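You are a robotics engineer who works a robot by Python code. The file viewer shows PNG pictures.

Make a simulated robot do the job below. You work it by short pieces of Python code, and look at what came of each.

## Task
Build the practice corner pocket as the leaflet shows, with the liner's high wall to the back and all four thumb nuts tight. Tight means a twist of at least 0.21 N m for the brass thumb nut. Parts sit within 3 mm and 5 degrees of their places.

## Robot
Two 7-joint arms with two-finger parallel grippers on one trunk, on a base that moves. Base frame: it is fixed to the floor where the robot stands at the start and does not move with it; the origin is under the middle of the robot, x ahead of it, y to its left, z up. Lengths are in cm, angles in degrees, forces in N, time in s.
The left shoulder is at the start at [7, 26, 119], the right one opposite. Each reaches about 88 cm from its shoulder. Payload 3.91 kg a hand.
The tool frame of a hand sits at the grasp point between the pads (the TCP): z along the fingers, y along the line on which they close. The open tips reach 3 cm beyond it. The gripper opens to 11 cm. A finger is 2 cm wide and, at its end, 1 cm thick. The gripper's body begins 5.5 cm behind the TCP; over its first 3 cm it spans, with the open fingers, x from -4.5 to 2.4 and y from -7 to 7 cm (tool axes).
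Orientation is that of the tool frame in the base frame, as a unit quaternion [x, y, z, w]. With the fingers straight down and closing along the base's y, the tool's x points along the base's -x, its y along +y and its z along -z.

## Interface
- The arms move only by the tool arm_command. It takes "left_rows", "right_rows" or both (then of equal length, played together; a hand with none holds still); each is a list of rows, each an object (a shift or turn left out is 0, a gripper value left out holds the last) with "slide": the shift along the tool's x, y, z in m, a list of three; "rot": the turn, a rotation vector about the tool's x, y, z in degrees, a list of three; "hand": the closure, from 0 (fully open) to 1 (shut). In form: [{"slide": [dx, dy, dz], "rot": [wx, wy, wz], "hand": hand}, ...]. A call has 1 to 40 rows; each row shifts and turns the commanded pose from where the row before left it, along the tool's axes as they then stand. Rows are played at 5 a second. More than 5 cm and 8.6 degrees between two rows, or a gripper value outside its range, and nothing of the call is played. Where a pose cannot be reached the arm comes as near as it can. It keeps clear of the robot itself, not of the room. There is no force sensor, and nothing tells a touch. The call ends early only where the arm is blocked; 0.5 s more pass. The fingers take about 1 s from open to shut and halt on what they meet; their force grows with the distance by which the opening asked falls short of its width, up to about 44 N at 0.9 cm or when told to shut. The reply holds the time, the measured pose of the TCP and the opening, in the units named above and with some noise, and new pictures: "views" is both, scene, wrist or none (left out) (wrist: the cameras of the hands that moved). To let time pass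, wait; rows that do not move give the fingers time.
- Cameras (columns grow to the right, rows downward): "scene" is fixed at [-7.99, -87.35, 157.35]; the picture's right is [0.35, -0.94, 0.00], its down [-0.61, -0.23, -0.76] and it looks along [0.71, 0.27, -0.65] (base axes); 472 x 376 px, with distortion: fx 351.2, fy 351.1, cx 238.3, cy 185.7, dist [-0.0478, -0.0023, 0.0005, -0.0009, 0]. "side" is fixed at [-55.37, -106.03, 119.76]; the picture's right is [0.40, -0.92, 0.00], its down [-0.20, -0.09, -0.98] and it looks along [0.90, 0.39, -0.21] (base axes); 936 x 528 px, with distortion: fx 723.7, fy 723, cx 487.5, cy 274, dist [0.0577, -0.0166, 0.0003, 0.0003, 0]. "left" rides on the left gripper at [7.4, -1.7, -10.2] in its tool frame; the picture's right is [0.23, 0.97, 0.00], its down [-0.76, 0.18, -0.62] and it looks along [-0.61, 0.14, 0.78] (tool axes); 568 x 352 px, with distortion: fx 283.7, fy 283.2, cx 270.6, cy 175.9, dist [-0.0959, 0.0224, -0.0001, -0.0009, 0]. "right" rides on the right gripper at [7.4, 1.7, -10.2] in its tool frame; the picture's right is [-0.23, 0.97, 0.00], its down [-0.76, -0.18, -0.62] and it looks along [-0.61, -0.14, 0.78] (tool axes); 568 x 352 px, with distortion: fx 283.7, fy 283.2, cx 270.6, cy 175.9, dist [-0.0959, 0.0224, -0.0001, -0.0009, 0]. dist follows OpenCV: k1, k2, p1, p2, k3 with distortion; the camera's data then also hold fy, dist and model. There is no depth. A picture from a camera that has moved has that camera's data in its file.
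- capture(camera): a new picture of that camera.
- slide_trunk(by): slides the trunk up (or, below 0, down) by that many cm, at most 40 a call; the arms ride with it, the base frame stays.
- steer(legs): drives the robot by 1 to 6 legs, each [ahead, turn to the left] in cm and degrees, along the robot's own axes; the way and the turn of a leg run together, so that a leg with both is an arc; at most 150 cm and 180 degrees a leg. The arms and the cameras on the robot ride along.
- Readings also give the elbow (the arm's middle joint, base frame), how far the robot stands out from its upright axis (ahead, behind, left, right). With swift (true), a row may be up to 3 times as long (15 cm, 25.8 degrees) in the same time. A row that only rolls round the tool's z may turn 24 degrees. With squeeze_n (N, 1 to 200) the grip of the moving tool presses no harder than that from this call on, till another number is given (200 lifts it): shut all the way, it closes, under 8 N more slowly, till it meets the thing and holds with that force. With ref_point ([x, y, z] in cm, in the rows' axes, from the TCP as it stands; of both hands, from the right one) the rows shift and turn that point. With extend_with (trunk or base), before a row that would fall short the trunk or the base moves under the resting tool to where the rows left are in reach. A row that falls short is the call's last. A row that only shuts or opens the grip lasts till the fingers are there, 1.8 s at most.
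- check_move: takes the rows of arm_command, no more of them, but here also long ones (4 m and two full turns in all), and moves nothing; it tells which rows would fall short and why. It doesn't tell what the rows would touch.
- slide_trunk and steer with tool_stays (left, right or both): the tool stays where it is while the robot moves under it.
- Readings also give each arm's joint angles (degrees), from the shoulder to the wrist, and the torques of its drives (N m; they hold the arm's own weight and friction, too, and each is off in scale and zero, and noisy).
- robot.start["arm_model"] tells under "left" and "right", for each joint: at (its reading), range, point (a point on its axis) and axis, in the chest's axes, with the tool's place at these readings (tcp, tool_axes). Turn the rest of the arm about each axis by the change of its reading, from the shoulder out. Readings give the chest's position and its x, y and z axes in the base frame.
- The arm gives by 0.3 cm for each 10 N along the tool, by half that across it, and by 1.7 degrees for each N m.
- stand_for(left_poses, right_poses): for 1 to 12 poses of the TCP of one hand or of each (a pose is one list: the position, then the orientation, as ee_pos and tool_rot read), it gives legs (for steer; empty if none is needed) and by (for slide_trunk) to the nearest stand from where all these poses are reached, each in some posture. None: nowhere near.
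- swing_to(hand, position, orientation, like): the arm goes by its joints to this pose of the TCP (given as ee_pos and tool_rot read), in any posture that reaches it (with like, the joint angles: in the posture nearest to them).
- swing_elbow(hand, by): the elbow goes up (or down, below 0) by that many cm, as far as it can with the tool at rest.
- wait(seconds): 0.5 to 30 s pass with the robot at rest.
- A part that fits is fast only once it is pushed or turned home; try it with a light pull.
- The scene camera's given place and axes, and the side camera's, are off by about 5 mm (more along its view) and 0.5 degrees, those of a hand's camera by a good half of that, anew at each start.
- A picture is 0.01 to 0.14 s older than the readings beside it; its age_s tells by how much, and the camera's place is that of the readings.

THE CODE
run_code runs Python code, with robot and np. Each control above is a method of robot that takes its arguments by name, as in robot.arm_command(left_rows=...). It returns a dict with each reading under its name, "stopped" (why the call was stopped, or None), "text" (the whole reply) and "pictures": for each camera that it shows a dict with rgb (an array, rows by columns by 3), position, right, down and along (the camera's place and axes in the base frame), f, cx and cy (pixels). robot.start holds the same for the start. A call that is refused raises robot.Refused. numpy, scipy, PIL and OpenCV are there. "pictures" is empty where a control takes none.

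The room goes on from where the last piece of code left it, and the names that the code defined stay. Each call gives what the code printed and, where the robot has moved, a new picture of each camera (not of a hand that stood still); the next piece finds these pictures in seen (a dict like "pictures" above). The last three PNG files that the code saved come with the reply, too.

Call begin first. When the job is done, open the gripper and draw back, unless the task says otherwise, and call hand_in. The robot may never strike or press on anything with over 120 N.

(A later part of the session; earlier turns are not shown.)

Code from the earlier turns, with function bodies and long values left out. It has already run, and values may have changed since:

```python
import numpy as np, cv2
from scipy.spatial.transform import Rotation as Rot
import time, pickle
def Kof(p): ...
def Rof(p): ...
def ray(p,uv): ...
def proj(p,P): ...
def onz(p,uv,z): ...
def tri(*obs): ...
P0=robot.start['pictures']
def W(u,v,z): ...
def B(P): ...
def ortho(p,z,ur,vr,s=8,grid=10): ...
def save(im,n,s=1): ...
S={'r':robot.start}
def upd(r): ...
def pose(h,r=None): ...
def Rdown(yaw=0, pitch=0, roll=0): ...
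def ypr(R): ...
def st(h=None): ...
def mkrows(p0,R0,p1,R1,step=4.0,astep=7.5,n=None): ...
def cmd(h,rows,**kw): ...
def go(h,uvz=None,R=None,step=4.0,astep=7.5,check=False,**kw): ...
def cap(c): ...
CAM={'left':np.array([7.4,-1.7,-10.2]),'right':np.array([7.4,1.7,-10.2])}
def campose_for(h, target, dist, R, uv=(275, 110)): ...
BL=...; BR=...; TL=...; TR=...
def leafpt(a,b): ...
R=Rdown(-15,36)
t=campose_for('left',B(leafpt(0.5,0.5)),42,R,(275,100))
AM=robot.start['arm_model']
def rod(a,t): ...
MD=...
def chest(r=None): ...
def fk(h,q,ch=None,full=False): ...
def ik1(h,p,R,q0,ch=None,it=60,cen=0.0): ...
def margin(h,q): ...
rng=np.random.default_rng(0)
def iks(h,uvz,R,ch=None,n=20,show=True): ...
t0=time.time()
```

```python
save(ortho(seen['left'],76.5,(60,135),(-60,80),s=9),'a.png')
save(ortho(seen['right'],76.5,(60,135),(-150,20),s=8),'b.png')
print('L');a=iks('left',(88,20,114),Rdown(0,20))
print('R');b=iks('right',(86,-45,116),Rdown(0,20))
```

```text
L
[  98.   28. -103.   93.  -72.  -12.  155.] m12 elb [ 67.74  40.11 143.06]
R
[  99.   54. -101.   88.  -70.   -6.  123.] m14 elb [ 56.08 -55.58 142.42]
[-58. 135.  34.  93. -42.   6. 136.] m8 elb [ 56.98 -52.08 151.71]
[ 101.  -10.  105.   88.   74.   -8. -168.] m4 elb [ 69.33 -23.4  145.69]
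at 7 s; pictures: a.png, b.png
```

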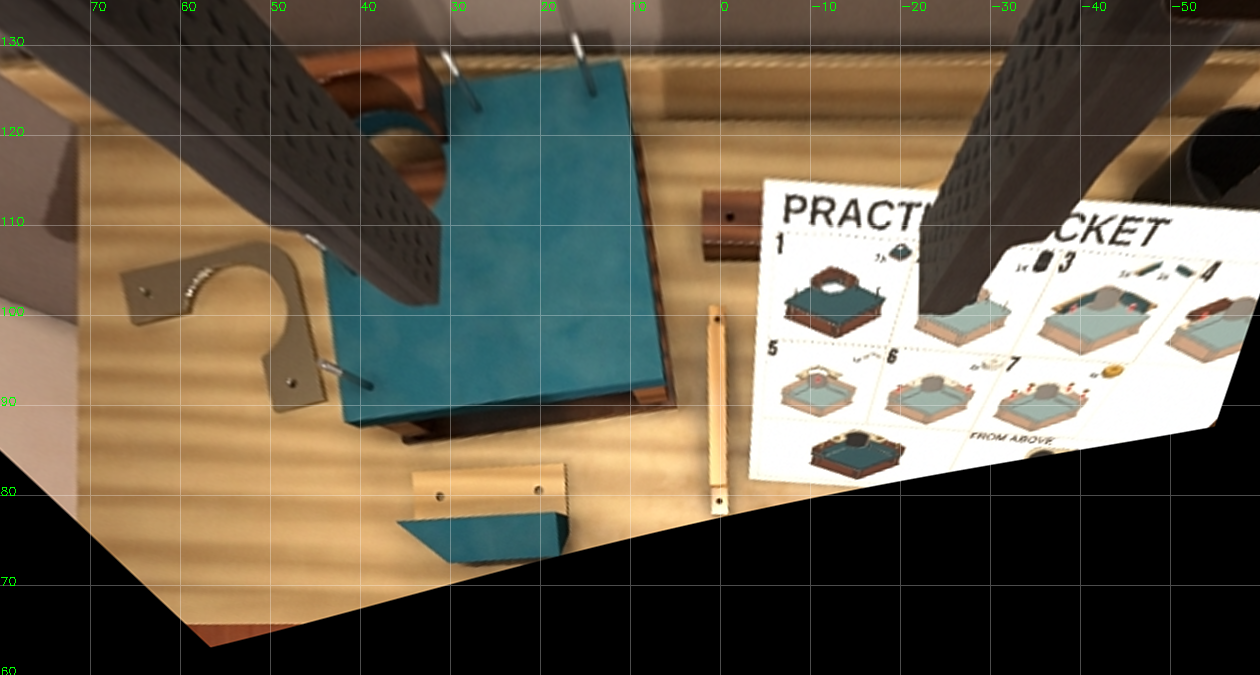

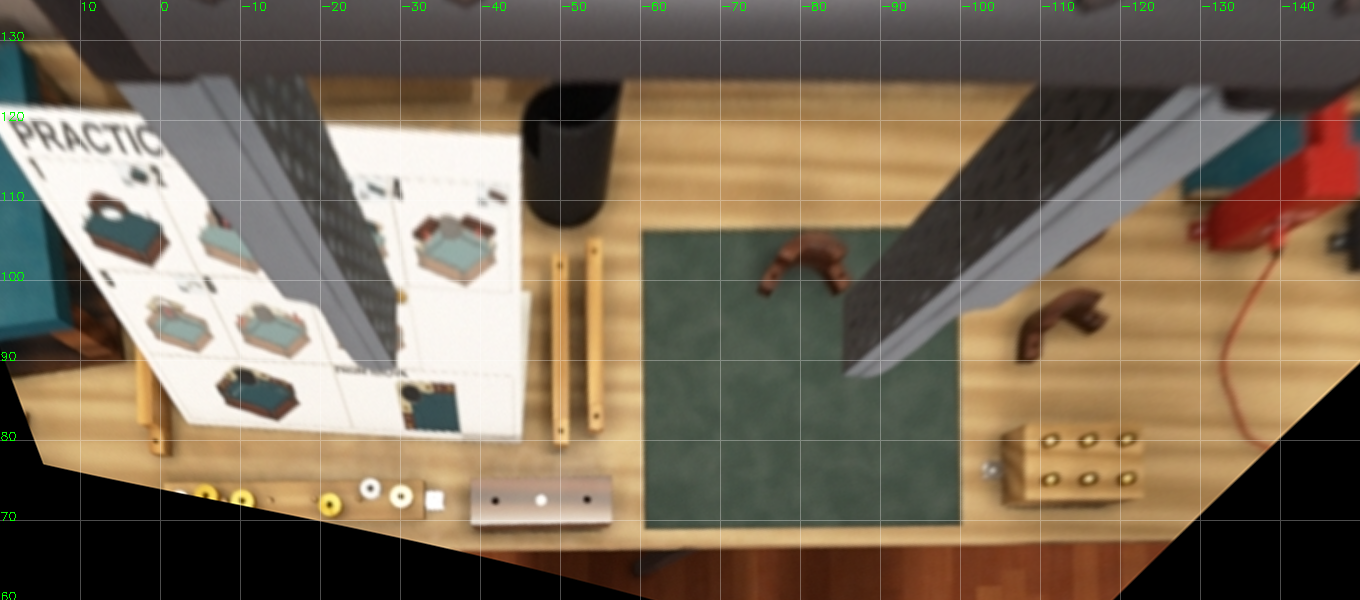

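```python
NAT=[40,10,0,60,0,-80,0]
def ikn(h,uvz,R,q0=NAT,ch=None,pr=True):
    q,e=ik1(h,W(*uvz),R,q0,ch,cen=1)
    if pr: print(h,np.round(q),'e%.2f m%.0f'%(e,margin(h,q)),'elb',B(fk(h,q,ch,True)[2][3]))
    return q,e
def swing(h,uvz,R,like=None):
    kw={} if like is None else {'like':[float(x) for x in like]}
    r=upd(robot.swing_to(hand=h,position=W(*uvz).tolist(),orientation=Rot.from_matrix(R).as_quat().tolist(),**kw)); st(h); return r
q,e=ikn('left',(84,20,116),Rdown(0,30))
ikn('right',(80,-45,116),Rdown(0,30))
if e<0.3: r=swing('left',(84,20,116),Rdown(0,30),q)
```

```text
left [  34.    7.  -19.  115.   17. -114.    5.] e1.94 m1 elb [ 56.17  28.96 109.3 ]
right [  32.    7.   24.  114.   12. -114.  -36.] e3.46 m1 elb [ 54.4  -32.72 109.03]
at 7 s; pictures: none, as the robot has not moved
```

```python
q,e=ikn('left',(88,15,114),Rdown(0,40))
if e<0.3: r=swing('left',(88,15,114),Rdown(0,40),q)
```

```text
left [  34.    7.  -29.  109.   16. -100.   14.] e0.00 m15 elb [ 56.02  28.65 109.15]
left uvz [ 87.94  14.97 114.04] ypr [ 0.04 40.37 -0.09] open 11.0 q [38.8, 12.1, -41.9, 107.2, 42.9, -101.2, 1.0] elb [ 58.26  31.1  111.07]
at 11 s; pictures: scene, left, side
```

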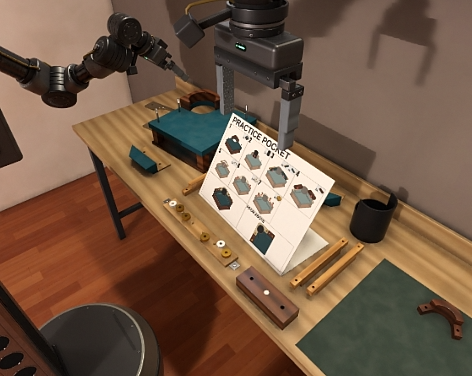

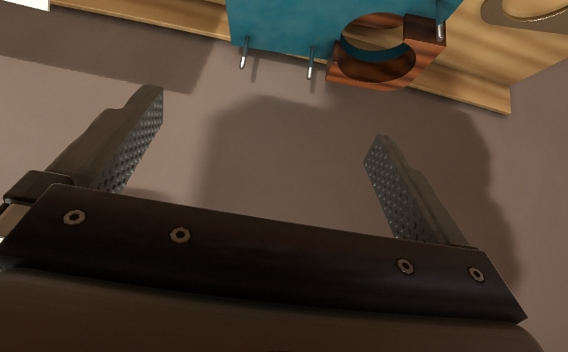

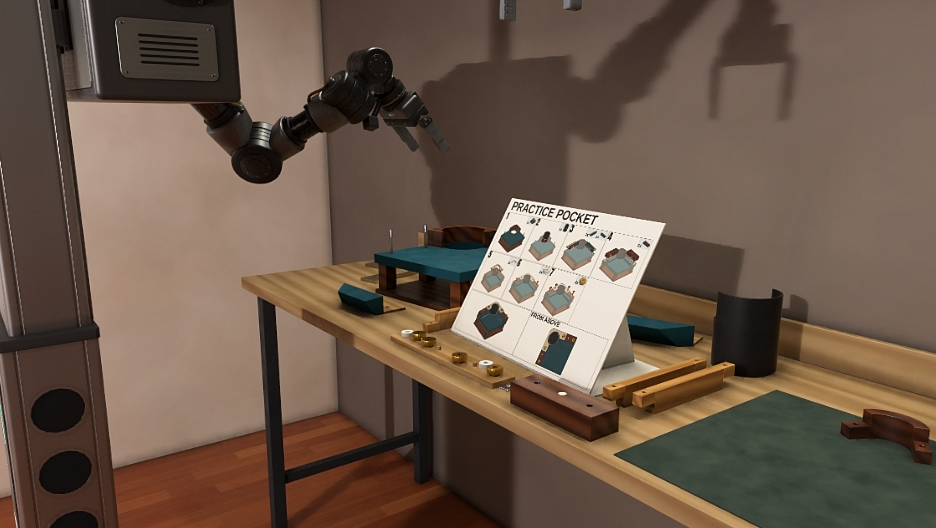

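```python
nL=np.cross(BL-TL,TR-TL);nL/=np.linalg.norm(nL)
if nL[2]<0:nL=-nL
def tips(uvz,R,op=11): return np.array([W(*uvz)+R@np.array([x,y,3]) for x in(-1,1) for y in(-op/2-1.2,op/2+1.2)])
def remapP(p,P):
    sh=P.shape[:2]
    c=(P.reshape(-1,3)-p['position'])@Rof(p).T
    x=c[:,0]/c[:,2];y=c[:,1]/c[:,2];r2=x*x+y*y;k=p['dist']
    d=1+k[0]*r2+k[1]*r2*r2
    xd=x*d+2*k[2]*x*y+k[3]*(r2+2*x*x);yd=y*d+k[2]*(r2+2*y*y)+2*k[3]*x*y
    mx=(p['f']*xd+p['cx']);my=(p['fy']*yd+p['cy']);bad=(c[:,2]<=0)|(r2>2.5);mx[bad]=-10
    return cv2.remap(p['rgb'],mx.reshape(sh).astype('f4'),my.reshape(sh).astype('f4'),cv2.INTER_CUBIC)
def leafview(p,ar=(0,1),br=(0,1),s=30):
    a=np.arange(ar[0],ar[1],1/42/s);b=np.arange(br[0],br[1],1/30/s)
    bb,aa=np.meshgrid(b,a,indexing='ij')
    return remapP(p,TL+aa[...,None]*(TR-TL)+bb[...,None]*(BL-TL))
LV={}
for nm,a,b,yaw in [('12',0.24,0.26,-15),('34',0.70,0.26,-25)]:
    R=Rdown(yaw,36);t=campose_for('left',B(leafpt(a,b)),21,R,(275,100))
    cl=((tips(t,R)-TL)@nL).min();print(t,cl);ikn('left',t,R,S['r']['left_joint angles'])
```

```text
[ 88.24 -12.23 103.2 ] 4.260719249458517
left [ 44. -12. -48.  68. -17. -76.  55.] e0.00 m11 elb [ 59.41  15.29 114.1 ]
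[ 87.33 -30.58 103.13] 3.220378561255677
left [ 72. -22. -93.  26. -48. -32. 114.] e21.46 m1 elb [ 64.84   8.15 128.74]
at 11 s; pictures: none, as the robot has not moved
```

```python
go('left',(78,0,110),Rdown(-15,36))
for nm,a,b,yaw in [('12',0.24,0.26,-15),('56',0.24,0.56,-15)]:
    R=Rdown(yaw,36);t=campose_for('left',B(leafpt(a,b)),22.5,R,(275,100))
    go('left',t,R);st('left');LV[nm]=cap('left')
save(leafview(LV['12'],(-0.02,0.6),(0.0,0.5),50),'a.png')
save(leafview(LV['56'],(-0.02,0.6),(0.35,0.95),50),'b.png')
```

```text
off by 0.40 cm 0.7 deg 
  off by 0.63 cm 0.3 deg 
left uvz [ 86.82 -12.63 104.14] ypr [-15.05  36.16  -0.21] open 11.0 q [40.8, -12.8, -48.0, 72.8, -6.9, -79.6, 44.3] elb [ 57.63  14.46 112.86]
left uvz [ 82.32 -11.56  96.27] ypr [-15.05  36.16  -0.21] open 11.0 q [34.9, -7.5, -58.8, 74.9, -1.1, -73.8, 48.3] elb [ 55.15  17.41 109.18]
at 17 s; pictures: scene, left, side, a.png, b.png
```

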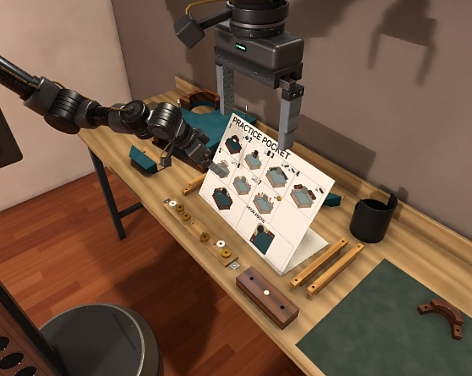

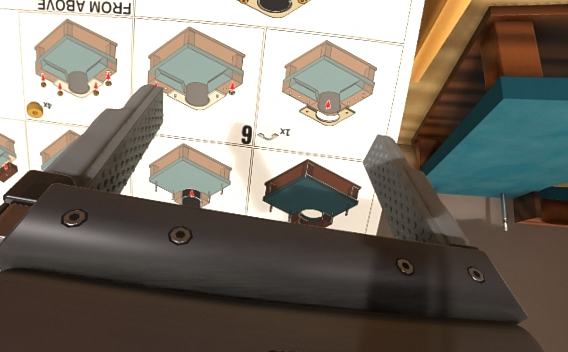

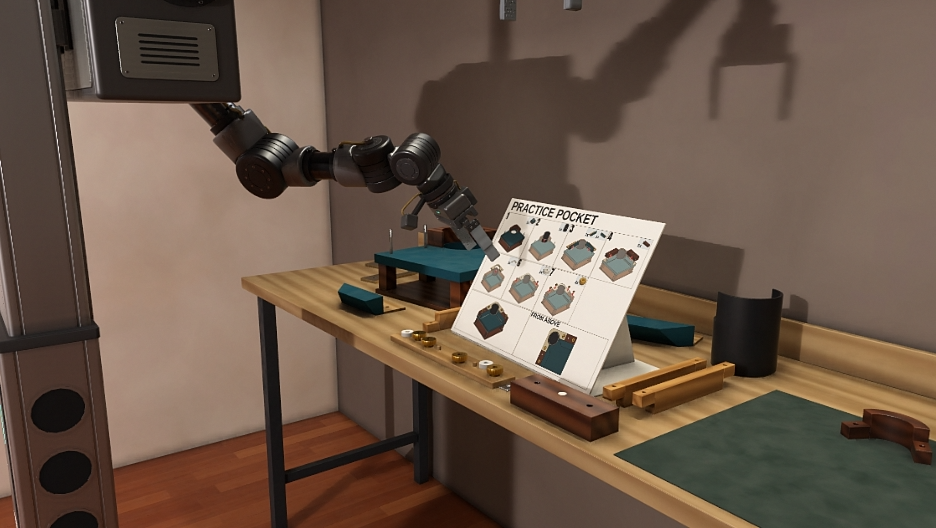

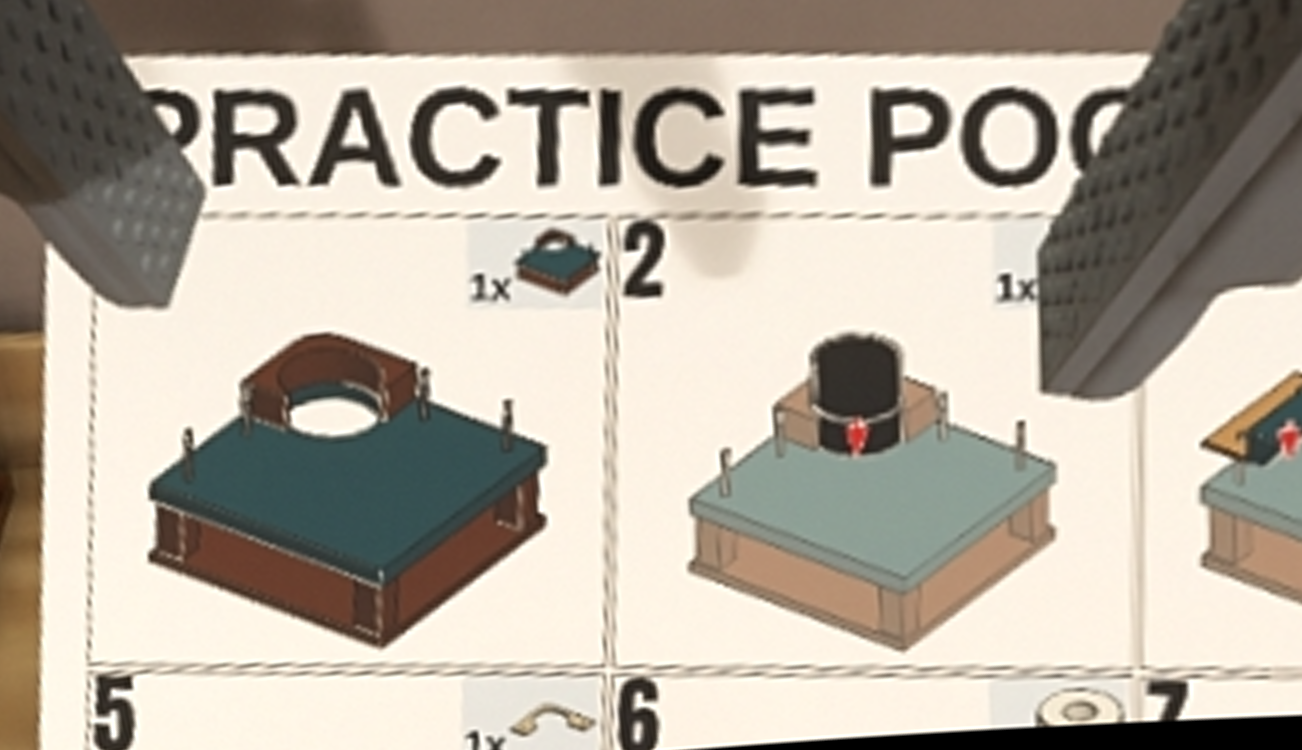

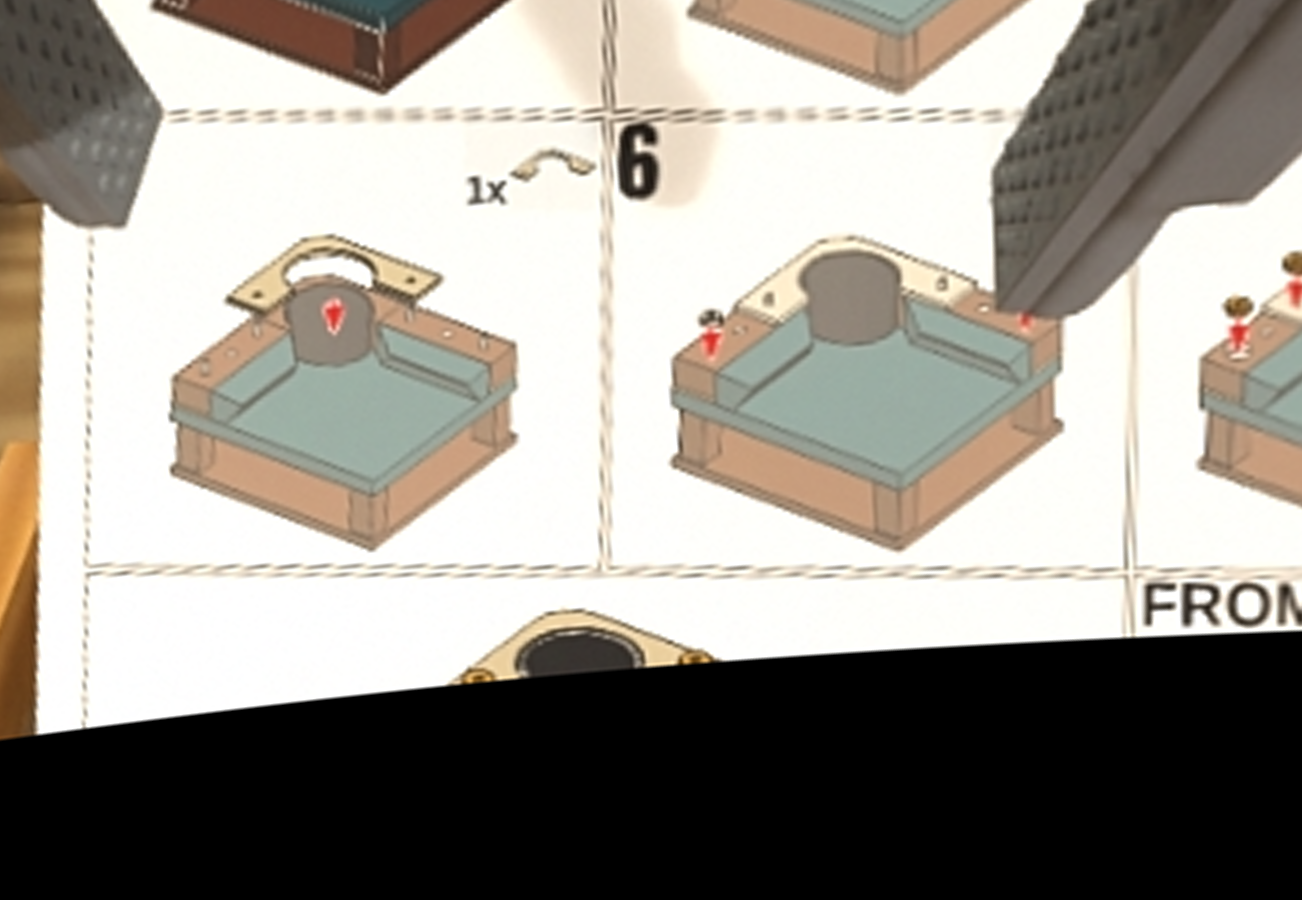

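```python
R=Rdown(-15,30);t=campose_for('left',B(leafpt(0.27,0.82)),22.5,R,(275,100));print(t,((tips(t,R)-TL)@nL).min())
go('left',t,R);LV['fin']=cap('left')
save(leafview(LV['fin'],(0.05,0.5),(0.65,1.0),60),'a.png')
go('left',(74,-5,108),Rdown(-15,36))
r=upd(robot.steer(legs=[[0,-25]]));st()
for nm,a,b,yaw in [('34',0.72,0.26,-20),('7',0.62,0.56,-20),('top',0.74,0.84,-20)]:
    R=Rdown(yaw,36);t=campose_for('left',B(leafpt(a,b)),22.5,R,(275,100))
    cl=((tips(t,R)-TL)@nL).min();print(t,cl);ikn('left',t,R,S['r']['left_joint angles'])
```

```text
[ 79.33 -13.12  90.09] 5.437352927757923
left uvz [ 67.39 -25.2  107.99] ypr [-39.89  35.79   0.12] open 11.0 q [29.3, -1.7, -53.4, 111.4, -3.6, -102.9, 44.8] elb [ 59.32   8.27 106.91]
right uvz [ 40.06 -61.13 134.12] ypr [-25.77  -0.     0.  ] open 11.0 q [-11.9, 132.4, 14.6, 113.1, -69.8, 36.9, 130.0] elb [ 15.7  -54.82 163.95]
robot uv [25.45 -0.5 ] head -25.9 chest 138.97 t 21.7 [52.7, 28.4, 32.8, 61.6]
[ 85.87 -31.63 103.9 ] 5.229271746262198
left [ 48.  -7. -47.  65. -15. -81.  67.] e0.00 m16 elb [ 66.46   1.56 115.67]
[ 81.63 -27.2   96.1 ] 5.22927174626219
left [ 39.   0. -57.  74.  -6. -79.  67.] e0.00 m23 elb [ 64.73   7.02 110.77]
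[ 77.13 -32.04  88.79] 5.229271746262186
left [ 42.  -9. -70.  54.  -3. -67.  78.] e0.00 m14 elb [ 62.08   1.53 111.99]
at 22 s; pictures: scene, right, left, side, a.png
```

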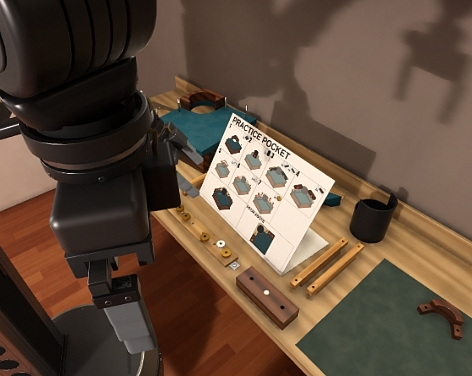

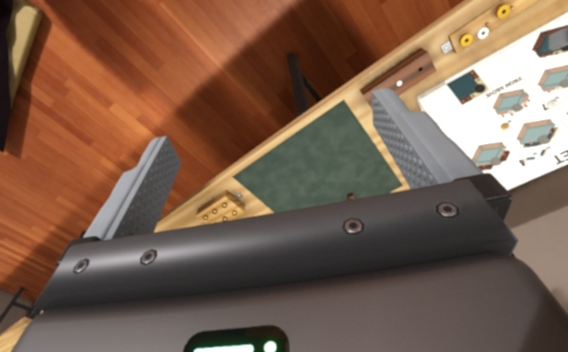

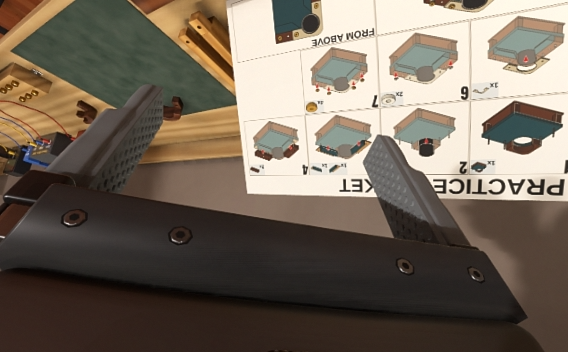

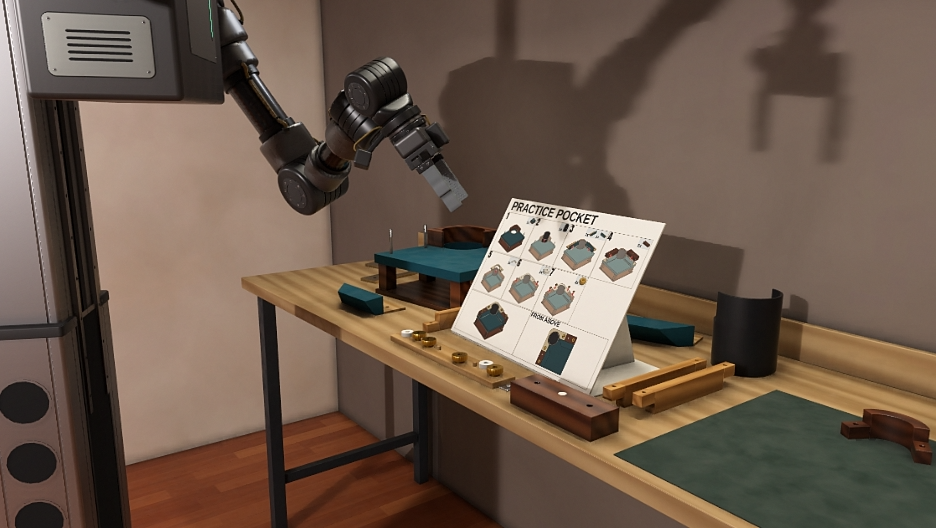

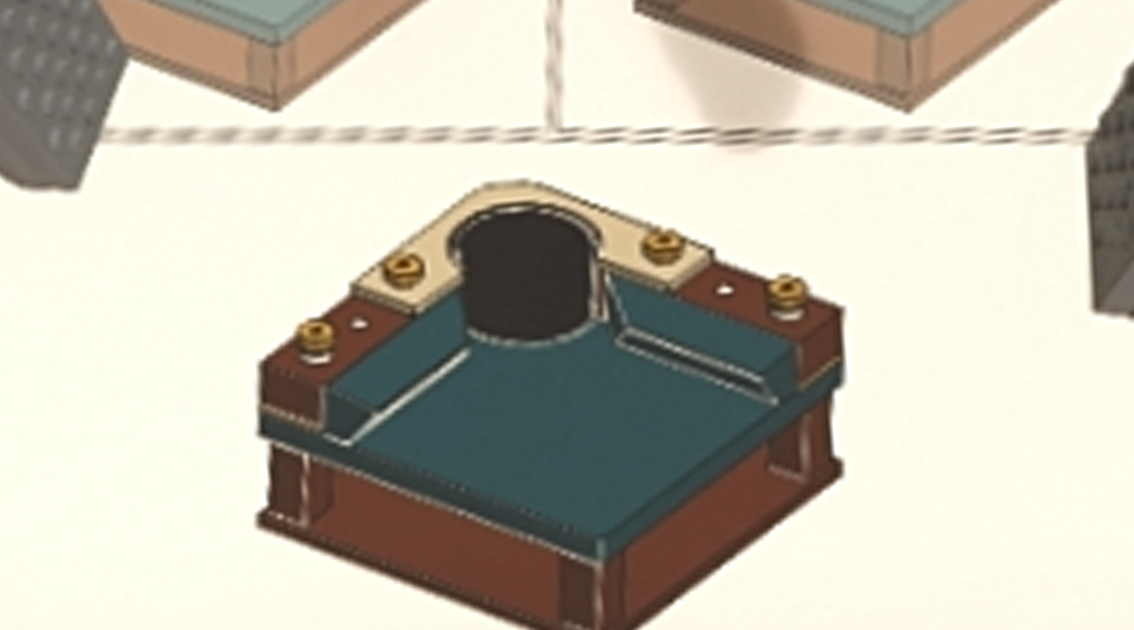

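```python
for nm,a,b,yaw in [('34',0.72,0.26,-20),('7',0.58,0.56,-20),('top',0.74,0.84,-20)]:
    R=Rdown(yaw,36);t=campose_for('left',B(leafpt(a,b)),22,R,(275,100))
    go('left',t,R);LV[nm]=cap('left')
save(leafview(LV['34'],(0.46,1.0),(0.08,0.45),60),'a.png')
save(leafview(LV['7'],(0.24,0.8),(0.38,0.72),60),'b.png')
save(leafview(LV['top'],(0.5,1.0),(0.67,1.0),70),'c.png')
go('left',(72,-25,104),Rdown(-20,30));
```

```text
off by 0.43 cm 0.2 deg
at 27 s; pictures: scene, left, side, a.png, b.png, c.png
```

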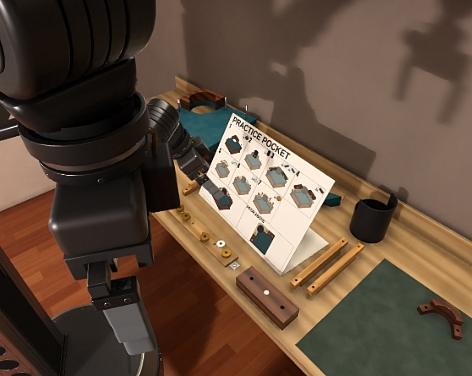

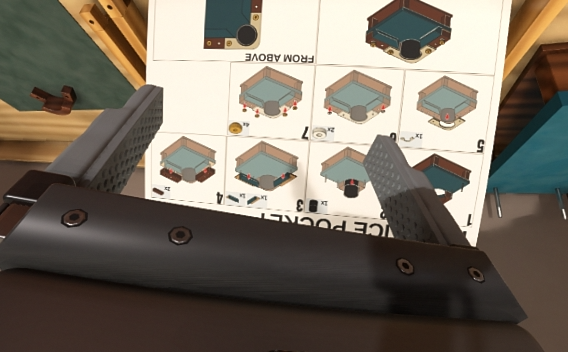

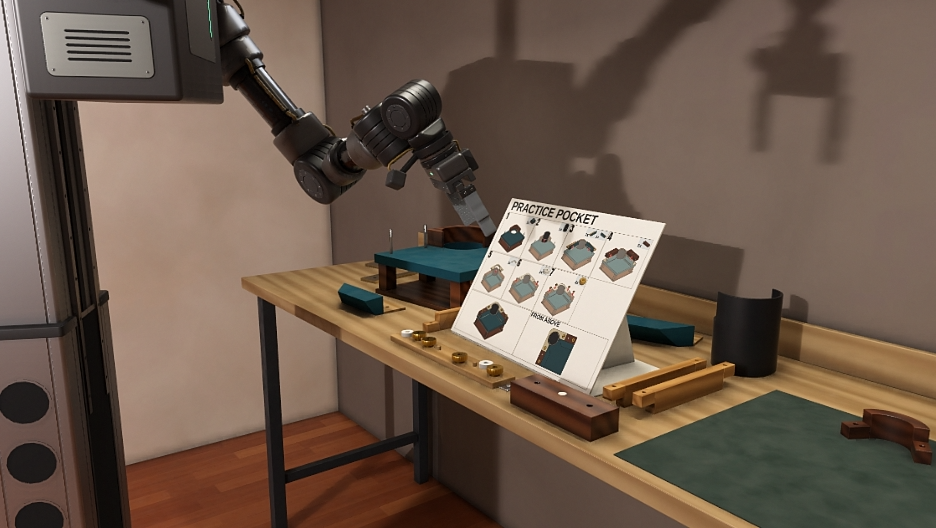

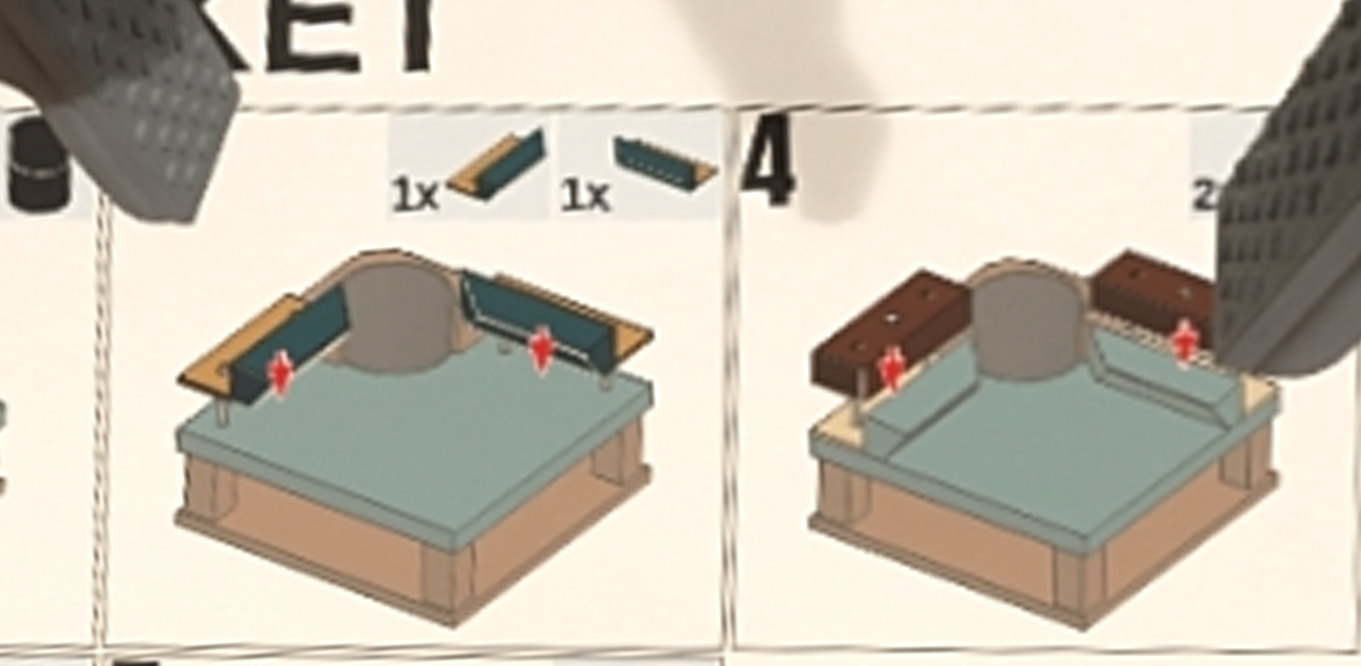

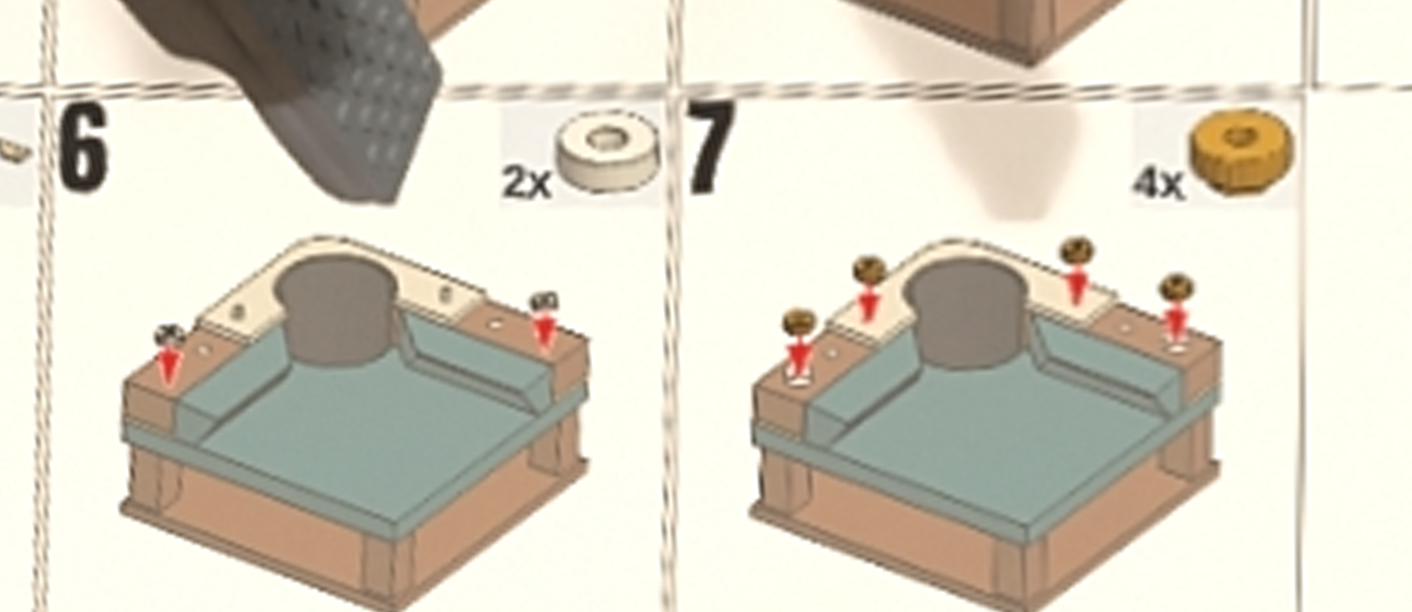

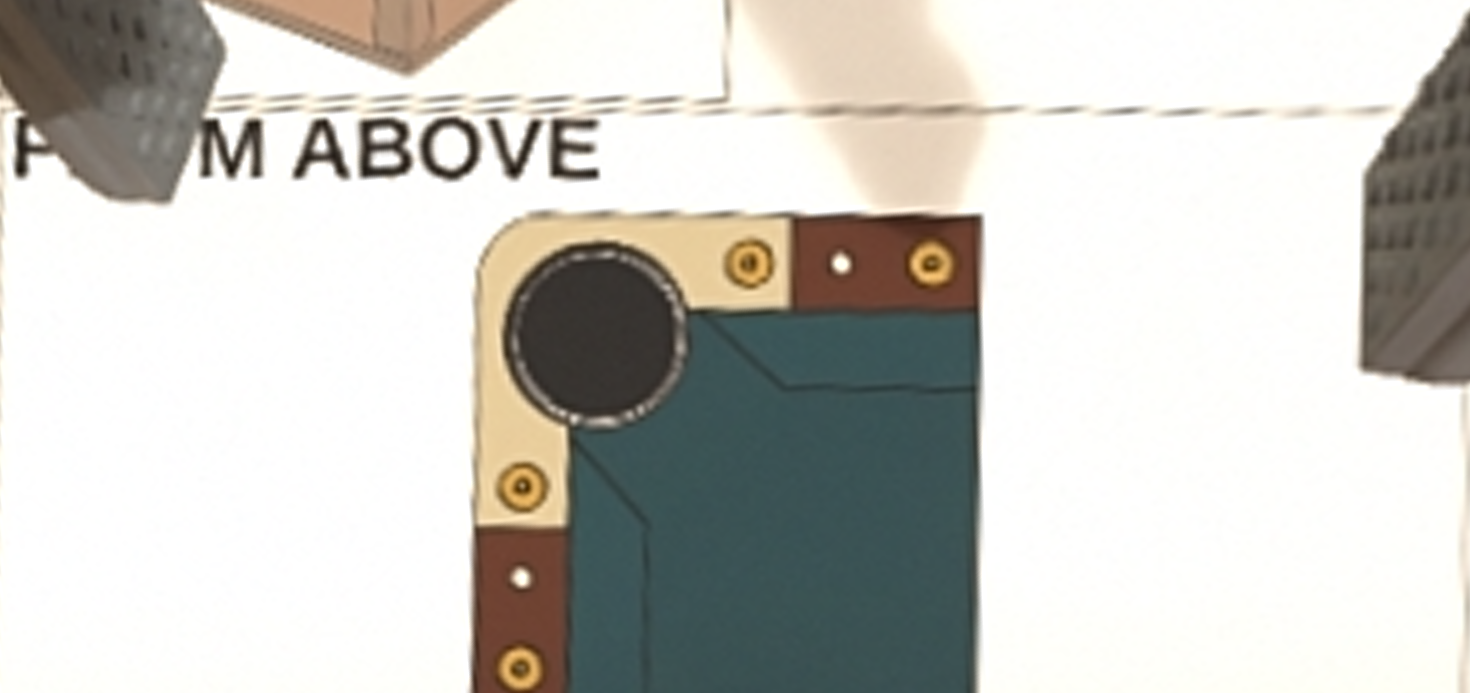

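```python
go('left',(72,-5,114),Rdown(-25,42));st('left')
r=upd(robot.steer(legs=[[0,25.9]]));st()
r=robot.capture(camera='left');print(r.keys());print(r['text'])
```

```text
left uvz [ 72.12  -5.   114.03] ypr [-24.84  41.67  -0.  ] open 11.0 q [44.4, 32.2, -73.8, 142.6, 26.8, -115.1, 52.0] elb [ 72.16  25.26 115.69]
left uvz [ 69.76  15.77 113.96] ypr [ 0.75 41.53  0.07] open 11.0 q [44.7, 32.2, -74.0, 142.6, 27.2, -115.2, 51.9] elb [ 56.22  43.29 115.76]
right uvz [ 65.   -48.89 134.26] ypr [-0.07 -0.    0.  ] open 11.0 q [-12.0, 132.5, 14.6, 113.0, -69.8, 37.0, 130.0] elb [ 40.29 -53.83 163.75]
robot uv [25.05  0.08] head 0.1 chest 139.0 t 31.3 [47.2, 28.4, 51.0, 61.6]
dict_keys(['stopped', 'text', 'taken', 'pictures'])
taken
at 31 s; pictures: scene, right, left, side
```

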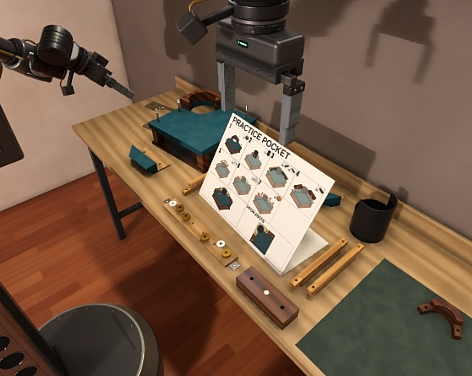

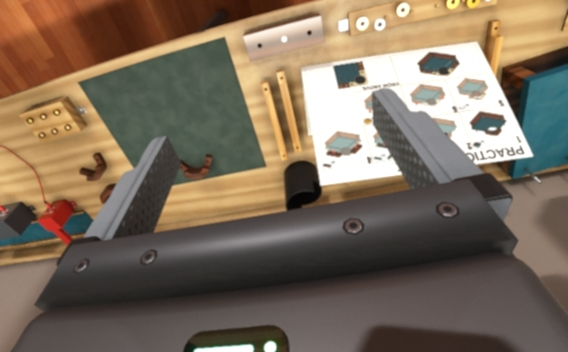

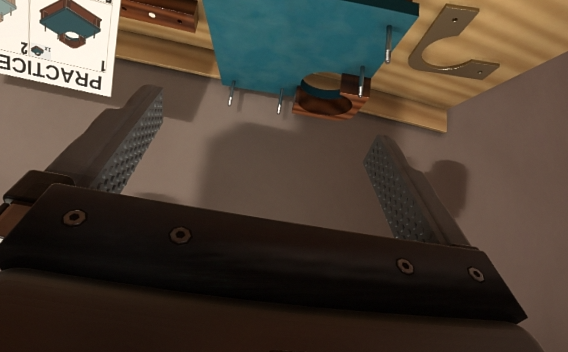

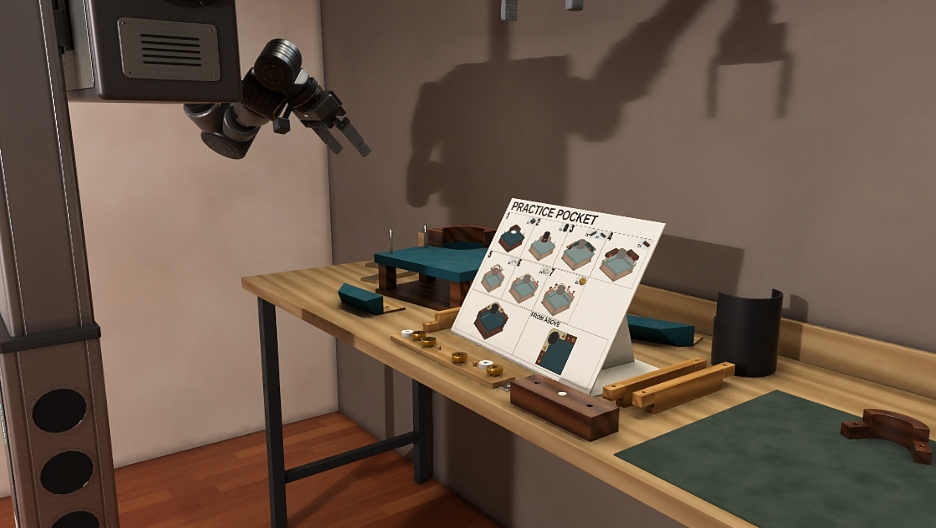

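```python
def onv(p,uv,v):
    o,d=ray(p,uv);o=B(o);d=B(d);return o+d*(v-o[1])/d[1]
sd=seen['side']
print('chest front-bottom',onv(sd,(241,100),-15),onv(sd,(241,100),0),'col',onv(sd,(100,335),0),onv(sd,(100,335),-8))
r=upd(robot.slide_trunk(by=3.5))
r=upd(robot.steer(legs=[[20,0]]));st()
ps=[cap('left') for i in range(6)]
print(np.array([p['position'] for p in ps]));print(np.array([p['along'] for p in ps])*100)
```

```text
chest front-bottom [ 39.59 -15.   121.76] [ 44.84   0.   122.05] col [21.19  0.   87.21] [19.97 -8.   89.38]
left uvz [ 90.78  15.66 117.26] ypr [ 0.63 41.58 -0.01] open 11.0 q [44.9, 32.1, -73.9, 142.8, 27.4, -115.7, 51.6] elb [ 77.57  43.19 119.04]
right uvz [ 86.18 -49.   137.47] ypr [-0.18 -0.11 -0.03] open 11.0 q [-11.9, 132.7, 14.7, 112.7, -70.0, 37.3, 129.8] elb [ 61.42 -53.61 167.37]
robot uv [46.4  -0.14] head -0.6 chest 142.27 t 34.6 [47.4, 28.4, 50.8, 61.6]
[[ 75.33 -25.98 120.18]
 [ 75.33 -25.98 120.18]
 [ 75.33 -25.98 120.18]
 [ 75.33 -25.98 120.18]
 [ 75.33 -25.98 120.18]
 [ 75.33 -25.98 120.18]]
[[ 92.34 -33.75 -18.3 ]
 [ 92.34 -33.75 -18.3 ]
 [ 92.34 -33.75 -18.3 ]
 [ 92.34 -33.75 -18.3 ]
 [ 92.34 -33.75 -18.3 ]
 [ 92.34 -33.75 -18.3 ]]
at 35 s; pictures: scene, right, left, side
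```

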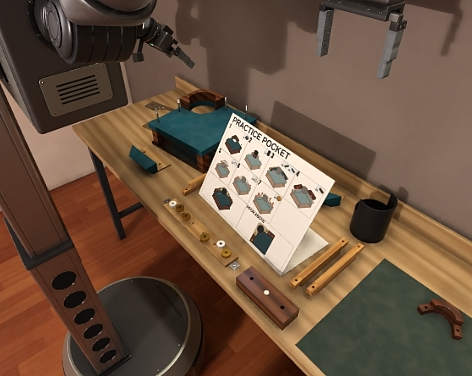

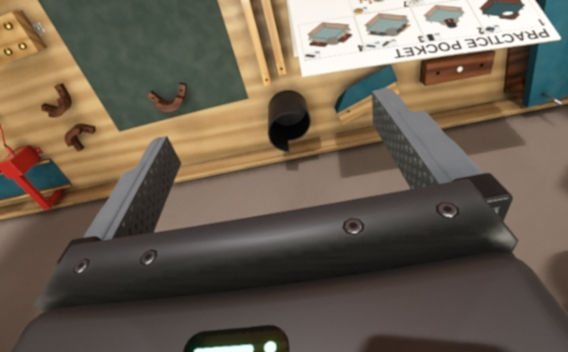

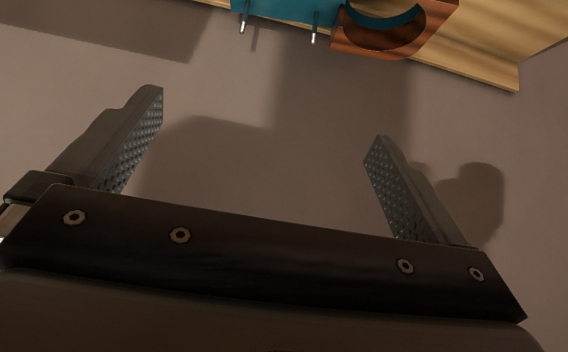

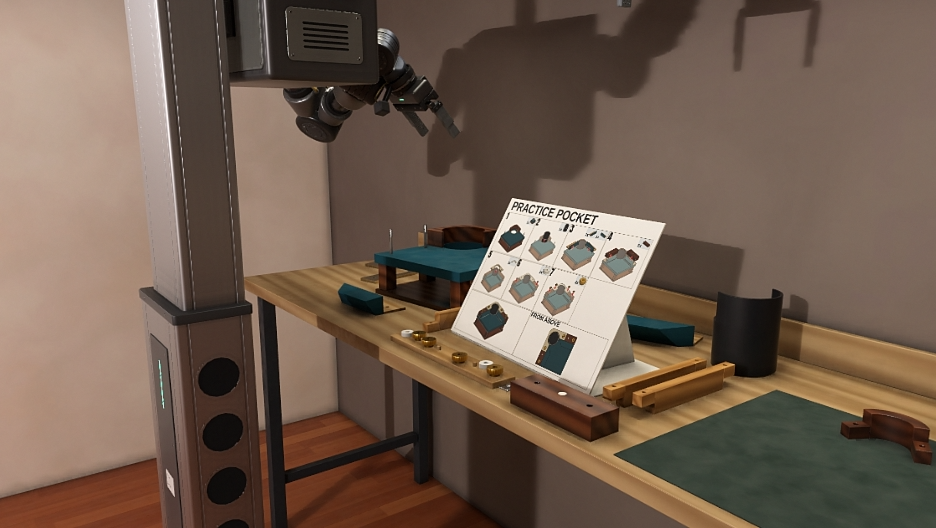

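```python
for i in range(4):
    r=upd(robot.wait(seconds=0.5));p=cap('left');P,R=pose('left')
    print(P,ypr(R),p['position'],p['along']*100, R.T@(p['position']-P))
for t,R in [((100,25,103),Rdown(0,0)),((110,25,103),Rdown(0,0)),((100,25,110),Rdown(0,0)),((90,25,103),Rdown(0,0)),((80,25,95),Rdown(0,0)),((105,25,103),Rdown(90,0)),((105,25,103),Rdown(-90,0)),((105,25,103),Rdown(160,0)),((105,25,93),Rdown(0,0)),((115,15,93),Rdown(0,0))]:
    ikn('left',t,R)
```

```text
[ 86.87 -30.32 117.37] [ 0.71 41.67  0.11] [ 75.08 -25.94 120.16] [ 92.32 -33.86 -18.18] [  7.45  -1.71 -10.37]
[ 86.71 -30.32 117.42] [ 0.48 41.68  0.08] [ 74.94 -25.95 120.19] [ 92.38 -33.87 -17.87] [  7.44  -1.77 -10.34]
[ 86.71 -30.32 117.42] [ 0.48 41.68  0.08] [ 74.94 -25.95 120.19] [ 92.38 -33.87 -17.88] [  7.44  -1.77 -10.34]
[ 86.74 -30.34 117.41] [ 0.57 41.66  0.17] [ 74.96 -25.96 120.18] [ 92.37 -33.87 -17.9 ] [  7.46  -1.73 -10.35]
left [  25.    3.   -6.   96.   10. -114.   -4.] e4.24 m1 elb [ 71.92  27.17 109.12]
left [  40.    0.   -4.   69.    8. -109.   -5.] e0.00 m6 elb [ 79.77  25.7  114.95]
left [  31.    3.   -5.  103.    7. -114.   -2.] e12.01 m1 elb [ 75.18  27.15 111.18]
left [  12.    6.   -9.  117.   13. -114.   -2.] e9.23 m1 elb [ 64.14  29.28 105.96]
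left [  -7.   12.  -16.  123.   22. -114.   -3.] e0.15 m1 elb [ 51.69  32.44 104.84]
left [  32.    3.   -9.   83.   17. -114.   81.] e1.13 m1 elb [ 75.98  27.18 111.76]
left [  31.   -0.   -1.   84.    1. -114.  -90.] e0.88 m1 elb [ 75.71  25.53 111.53]
left [  35.    8.  -22.   81.   41. -114.  136.] e2.59 m1 elb [ 77.19  29.59 112.92]
left [ 28.  -0.  -1.  71.   2. -99.  -1.] e0.00 m16 elb [ 73.94  25.43 110.31]
left [ 62.  -8.  -5.   5.  -0. -67.  10.] e0.46 m3 elb [ 87.62  19.74 127.07]
at 37 s; pictures: scene, right, side
```

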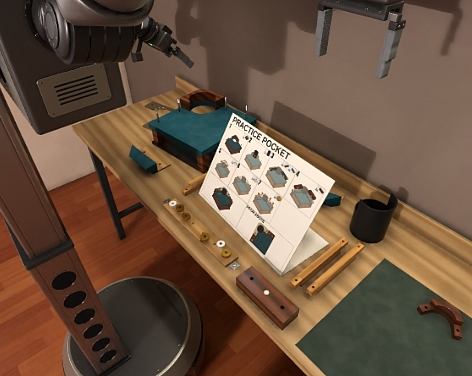

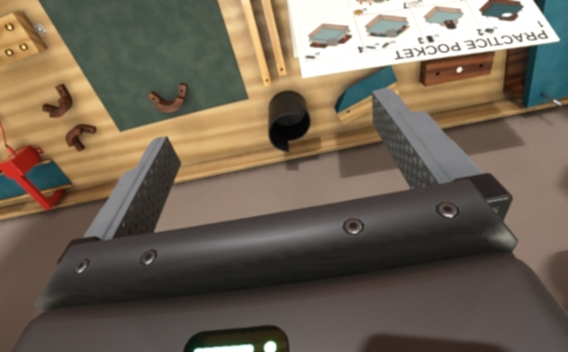

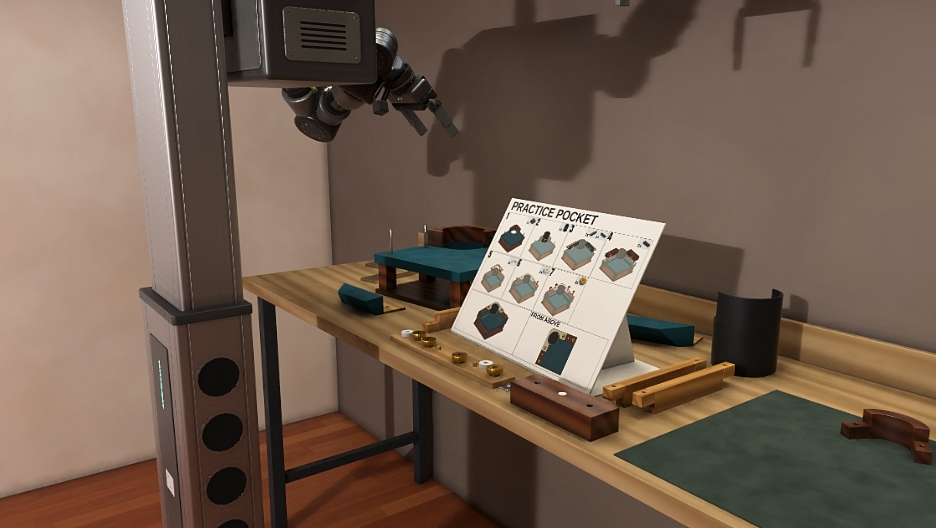

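```python
SH=[]
def shot(h,tag='',settle=0.5):
    if settle: upd(robot.wait(seconds=settle))
    p=cap(h);P,R=pose(h);p=dict(p);p['tcp']=P;p['Rt']=R;p['tag']=tag;p['h']=h;p['q']=S['r'][h+'_joint angles'];p['open']=S['r'][h+'_opening'];SH.append(p);return p
go('left',(103,25,108),Rdown(0,15),check=True)
go('left',(103,25,108),Rdown(0,15));st('left')
go('left',(104,25,104),Rdown(0,0),check=True)
```

```text
left hand would fall short: row 3, 4, 5 (row 3: the arm would meet the robot's body; short by 3.7 cm and 5.0 degrees; another posture of the arm reaches the last pose; with extend_with the robot looks for a place from which the rows are in reach)
  off by 10.60 cm 15.3 deg t: 37.7
left_ee_pos: [93.1, -29.58, 113.22]
left_tool_rot: [0.239, 0.935, -0.063, 0.254]
left_opening: 11.0
left_joint angles: [33.7, 27.7, -54.6, 128.5, 47.3, -115.2, 13.0]
left_joint torques: [15.28, 2.52, 4.92, 3.97, 0.4, 0.44, 0.09]
left_elbow: [84.41, -0.08, 114.42]
left hand out of reach, appr
left uvz [ 95.77  19.26 113.22] ypr [ 0.26 30.34  0.24] open 11.0 q [33.7, 27.7, -54.6, 128.5, 47.3, -115.2, 13.0] elb [ 73.87  40.85 114.42]
left hand would fall short: row 1, 2, 3, 4, 5 (row 1: the arm would meet the robot's body; short by 2.6 cm and 6.0 degrees; another posture of the arm reaches the last pose; with extend_with the robot looks for a place from which the rows are in reach)
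at 38 s; pictures: scene, left, side
```

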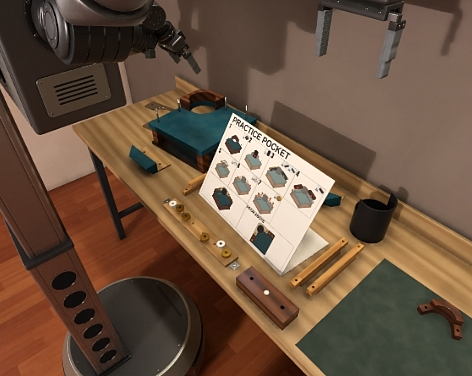

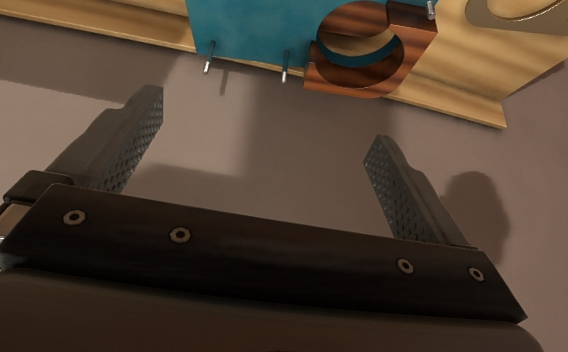

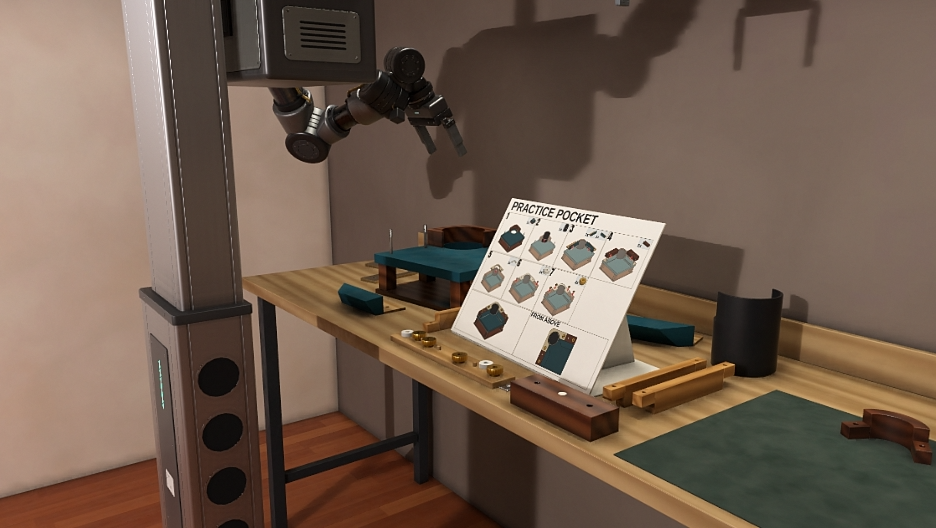

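```python
def go(h,uvz=None,R=None,step=4.0,astep=7.5,check=False,nocheck=False,**kw):
    p0,R0=pose(h); p1=p0 if uvz is None else W(*uvz); R1=R0 if R is None else R
    rows=mkrows(p0,R0,p1,R1,step,astep)
    if check or not nocheck:
        c=robot.check_move(**{h+'_rows':rows[:40]})['text']
        if check: print(c);return
        if 'short' in c: raise RuntimeError('go %s %s: '%(h,uvz)+c)
    r=cmd(h,rows,**kw)
    p,Rm=pose(h); e=np.linalg.norm(p-p1); a=np.degrees(Rot.from_matrix(Rm.T@R1).magnitude())
    if e>0.5 or a>1.5: print('  off by %.2f cm %.1f deg'%(e,a), r['text'][-200:] if e>1 else '')
    return r
go('left',(96,19,114),None,check=True)
def family(h,uvz,R,ch=None,n=60):
    m=MD[h];out=[]
    for i in range(n):
        q0=rng.uniform(m['rng'][:,0],m['rng'][:,1])*0.9
        q,e=ik1(h,W(*uvz),R,q0,ch,it=40)
        if e<0.3 and all(np.abs(q-o).max()>15 for o in out): out.append(q)
    out.sort(key=lambda q:q[2])
    for q in out: print(np.round(q),'m%.0f'%margin(h,q),'elb',B(fk(h,q,ch,True)[2][3]))
family('left',(105,25,100),Rdown(0,0));print();family('left',(105,25,100),Rdown(-90,0))
```

```text
left hand would fall short: row 1 (row 1: joint 6 at its end (1 is at the shoulder); short by 0.8 cm and 0.0 degrees; another posture of the arm reaches the last pose; with extend_with the robot looks for a place from which the rows are in reach)
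[  78.   25. -102.   69.  -71.   -4.  135.] m13 elb [ 87.98  38.95 134.55]
[ 71.  26. -85.  66. -80. -14. 129.] m4 elb [ 87.02  39.09 131.22]
[  31.   -4.   11.   79.  -26. -111.   17.] m4 elb [ 75.47  23.49 111.53]

[  94.   17. -141.   77.  -41.   14.   64.] m6 elb [ 90.1   34.82 142.67]
[  85.   23. -117.   72.  -61.    4.   51.] m23 elb [ 88.87  38.05 137.79]
[ 69.  25. -79.  65. -83. -18.  37.] m1 elb [ 86.66  38.94 130.01]
[  34.    6.  -21.   76.   46. -113. -119.] m2 elb [ 76.69  28.56 112.51]
[  30.    1.   -5.   80.   10. -111.  -95.] m4 elb [ 75.    26.11 111.12]
[  30.   -2.    5.   80.  -12. -111.  -82.] m4 elb [ 75.03  24.51 111.16]
[  32.   -5.   14.   78.  -32. -112.  -69.] m3 elb [ 75.73  23.11 111.75]
[ 89. -22. 128.  75.  53.   9. 125.] m1 elb [ 89.18  13.63 140.02]
[ 96. -17. 146.  78.  37.  16. 114.] m1 elb [ 90.04  16.41 143.45]
at 38 s; pictures: scene, side
```

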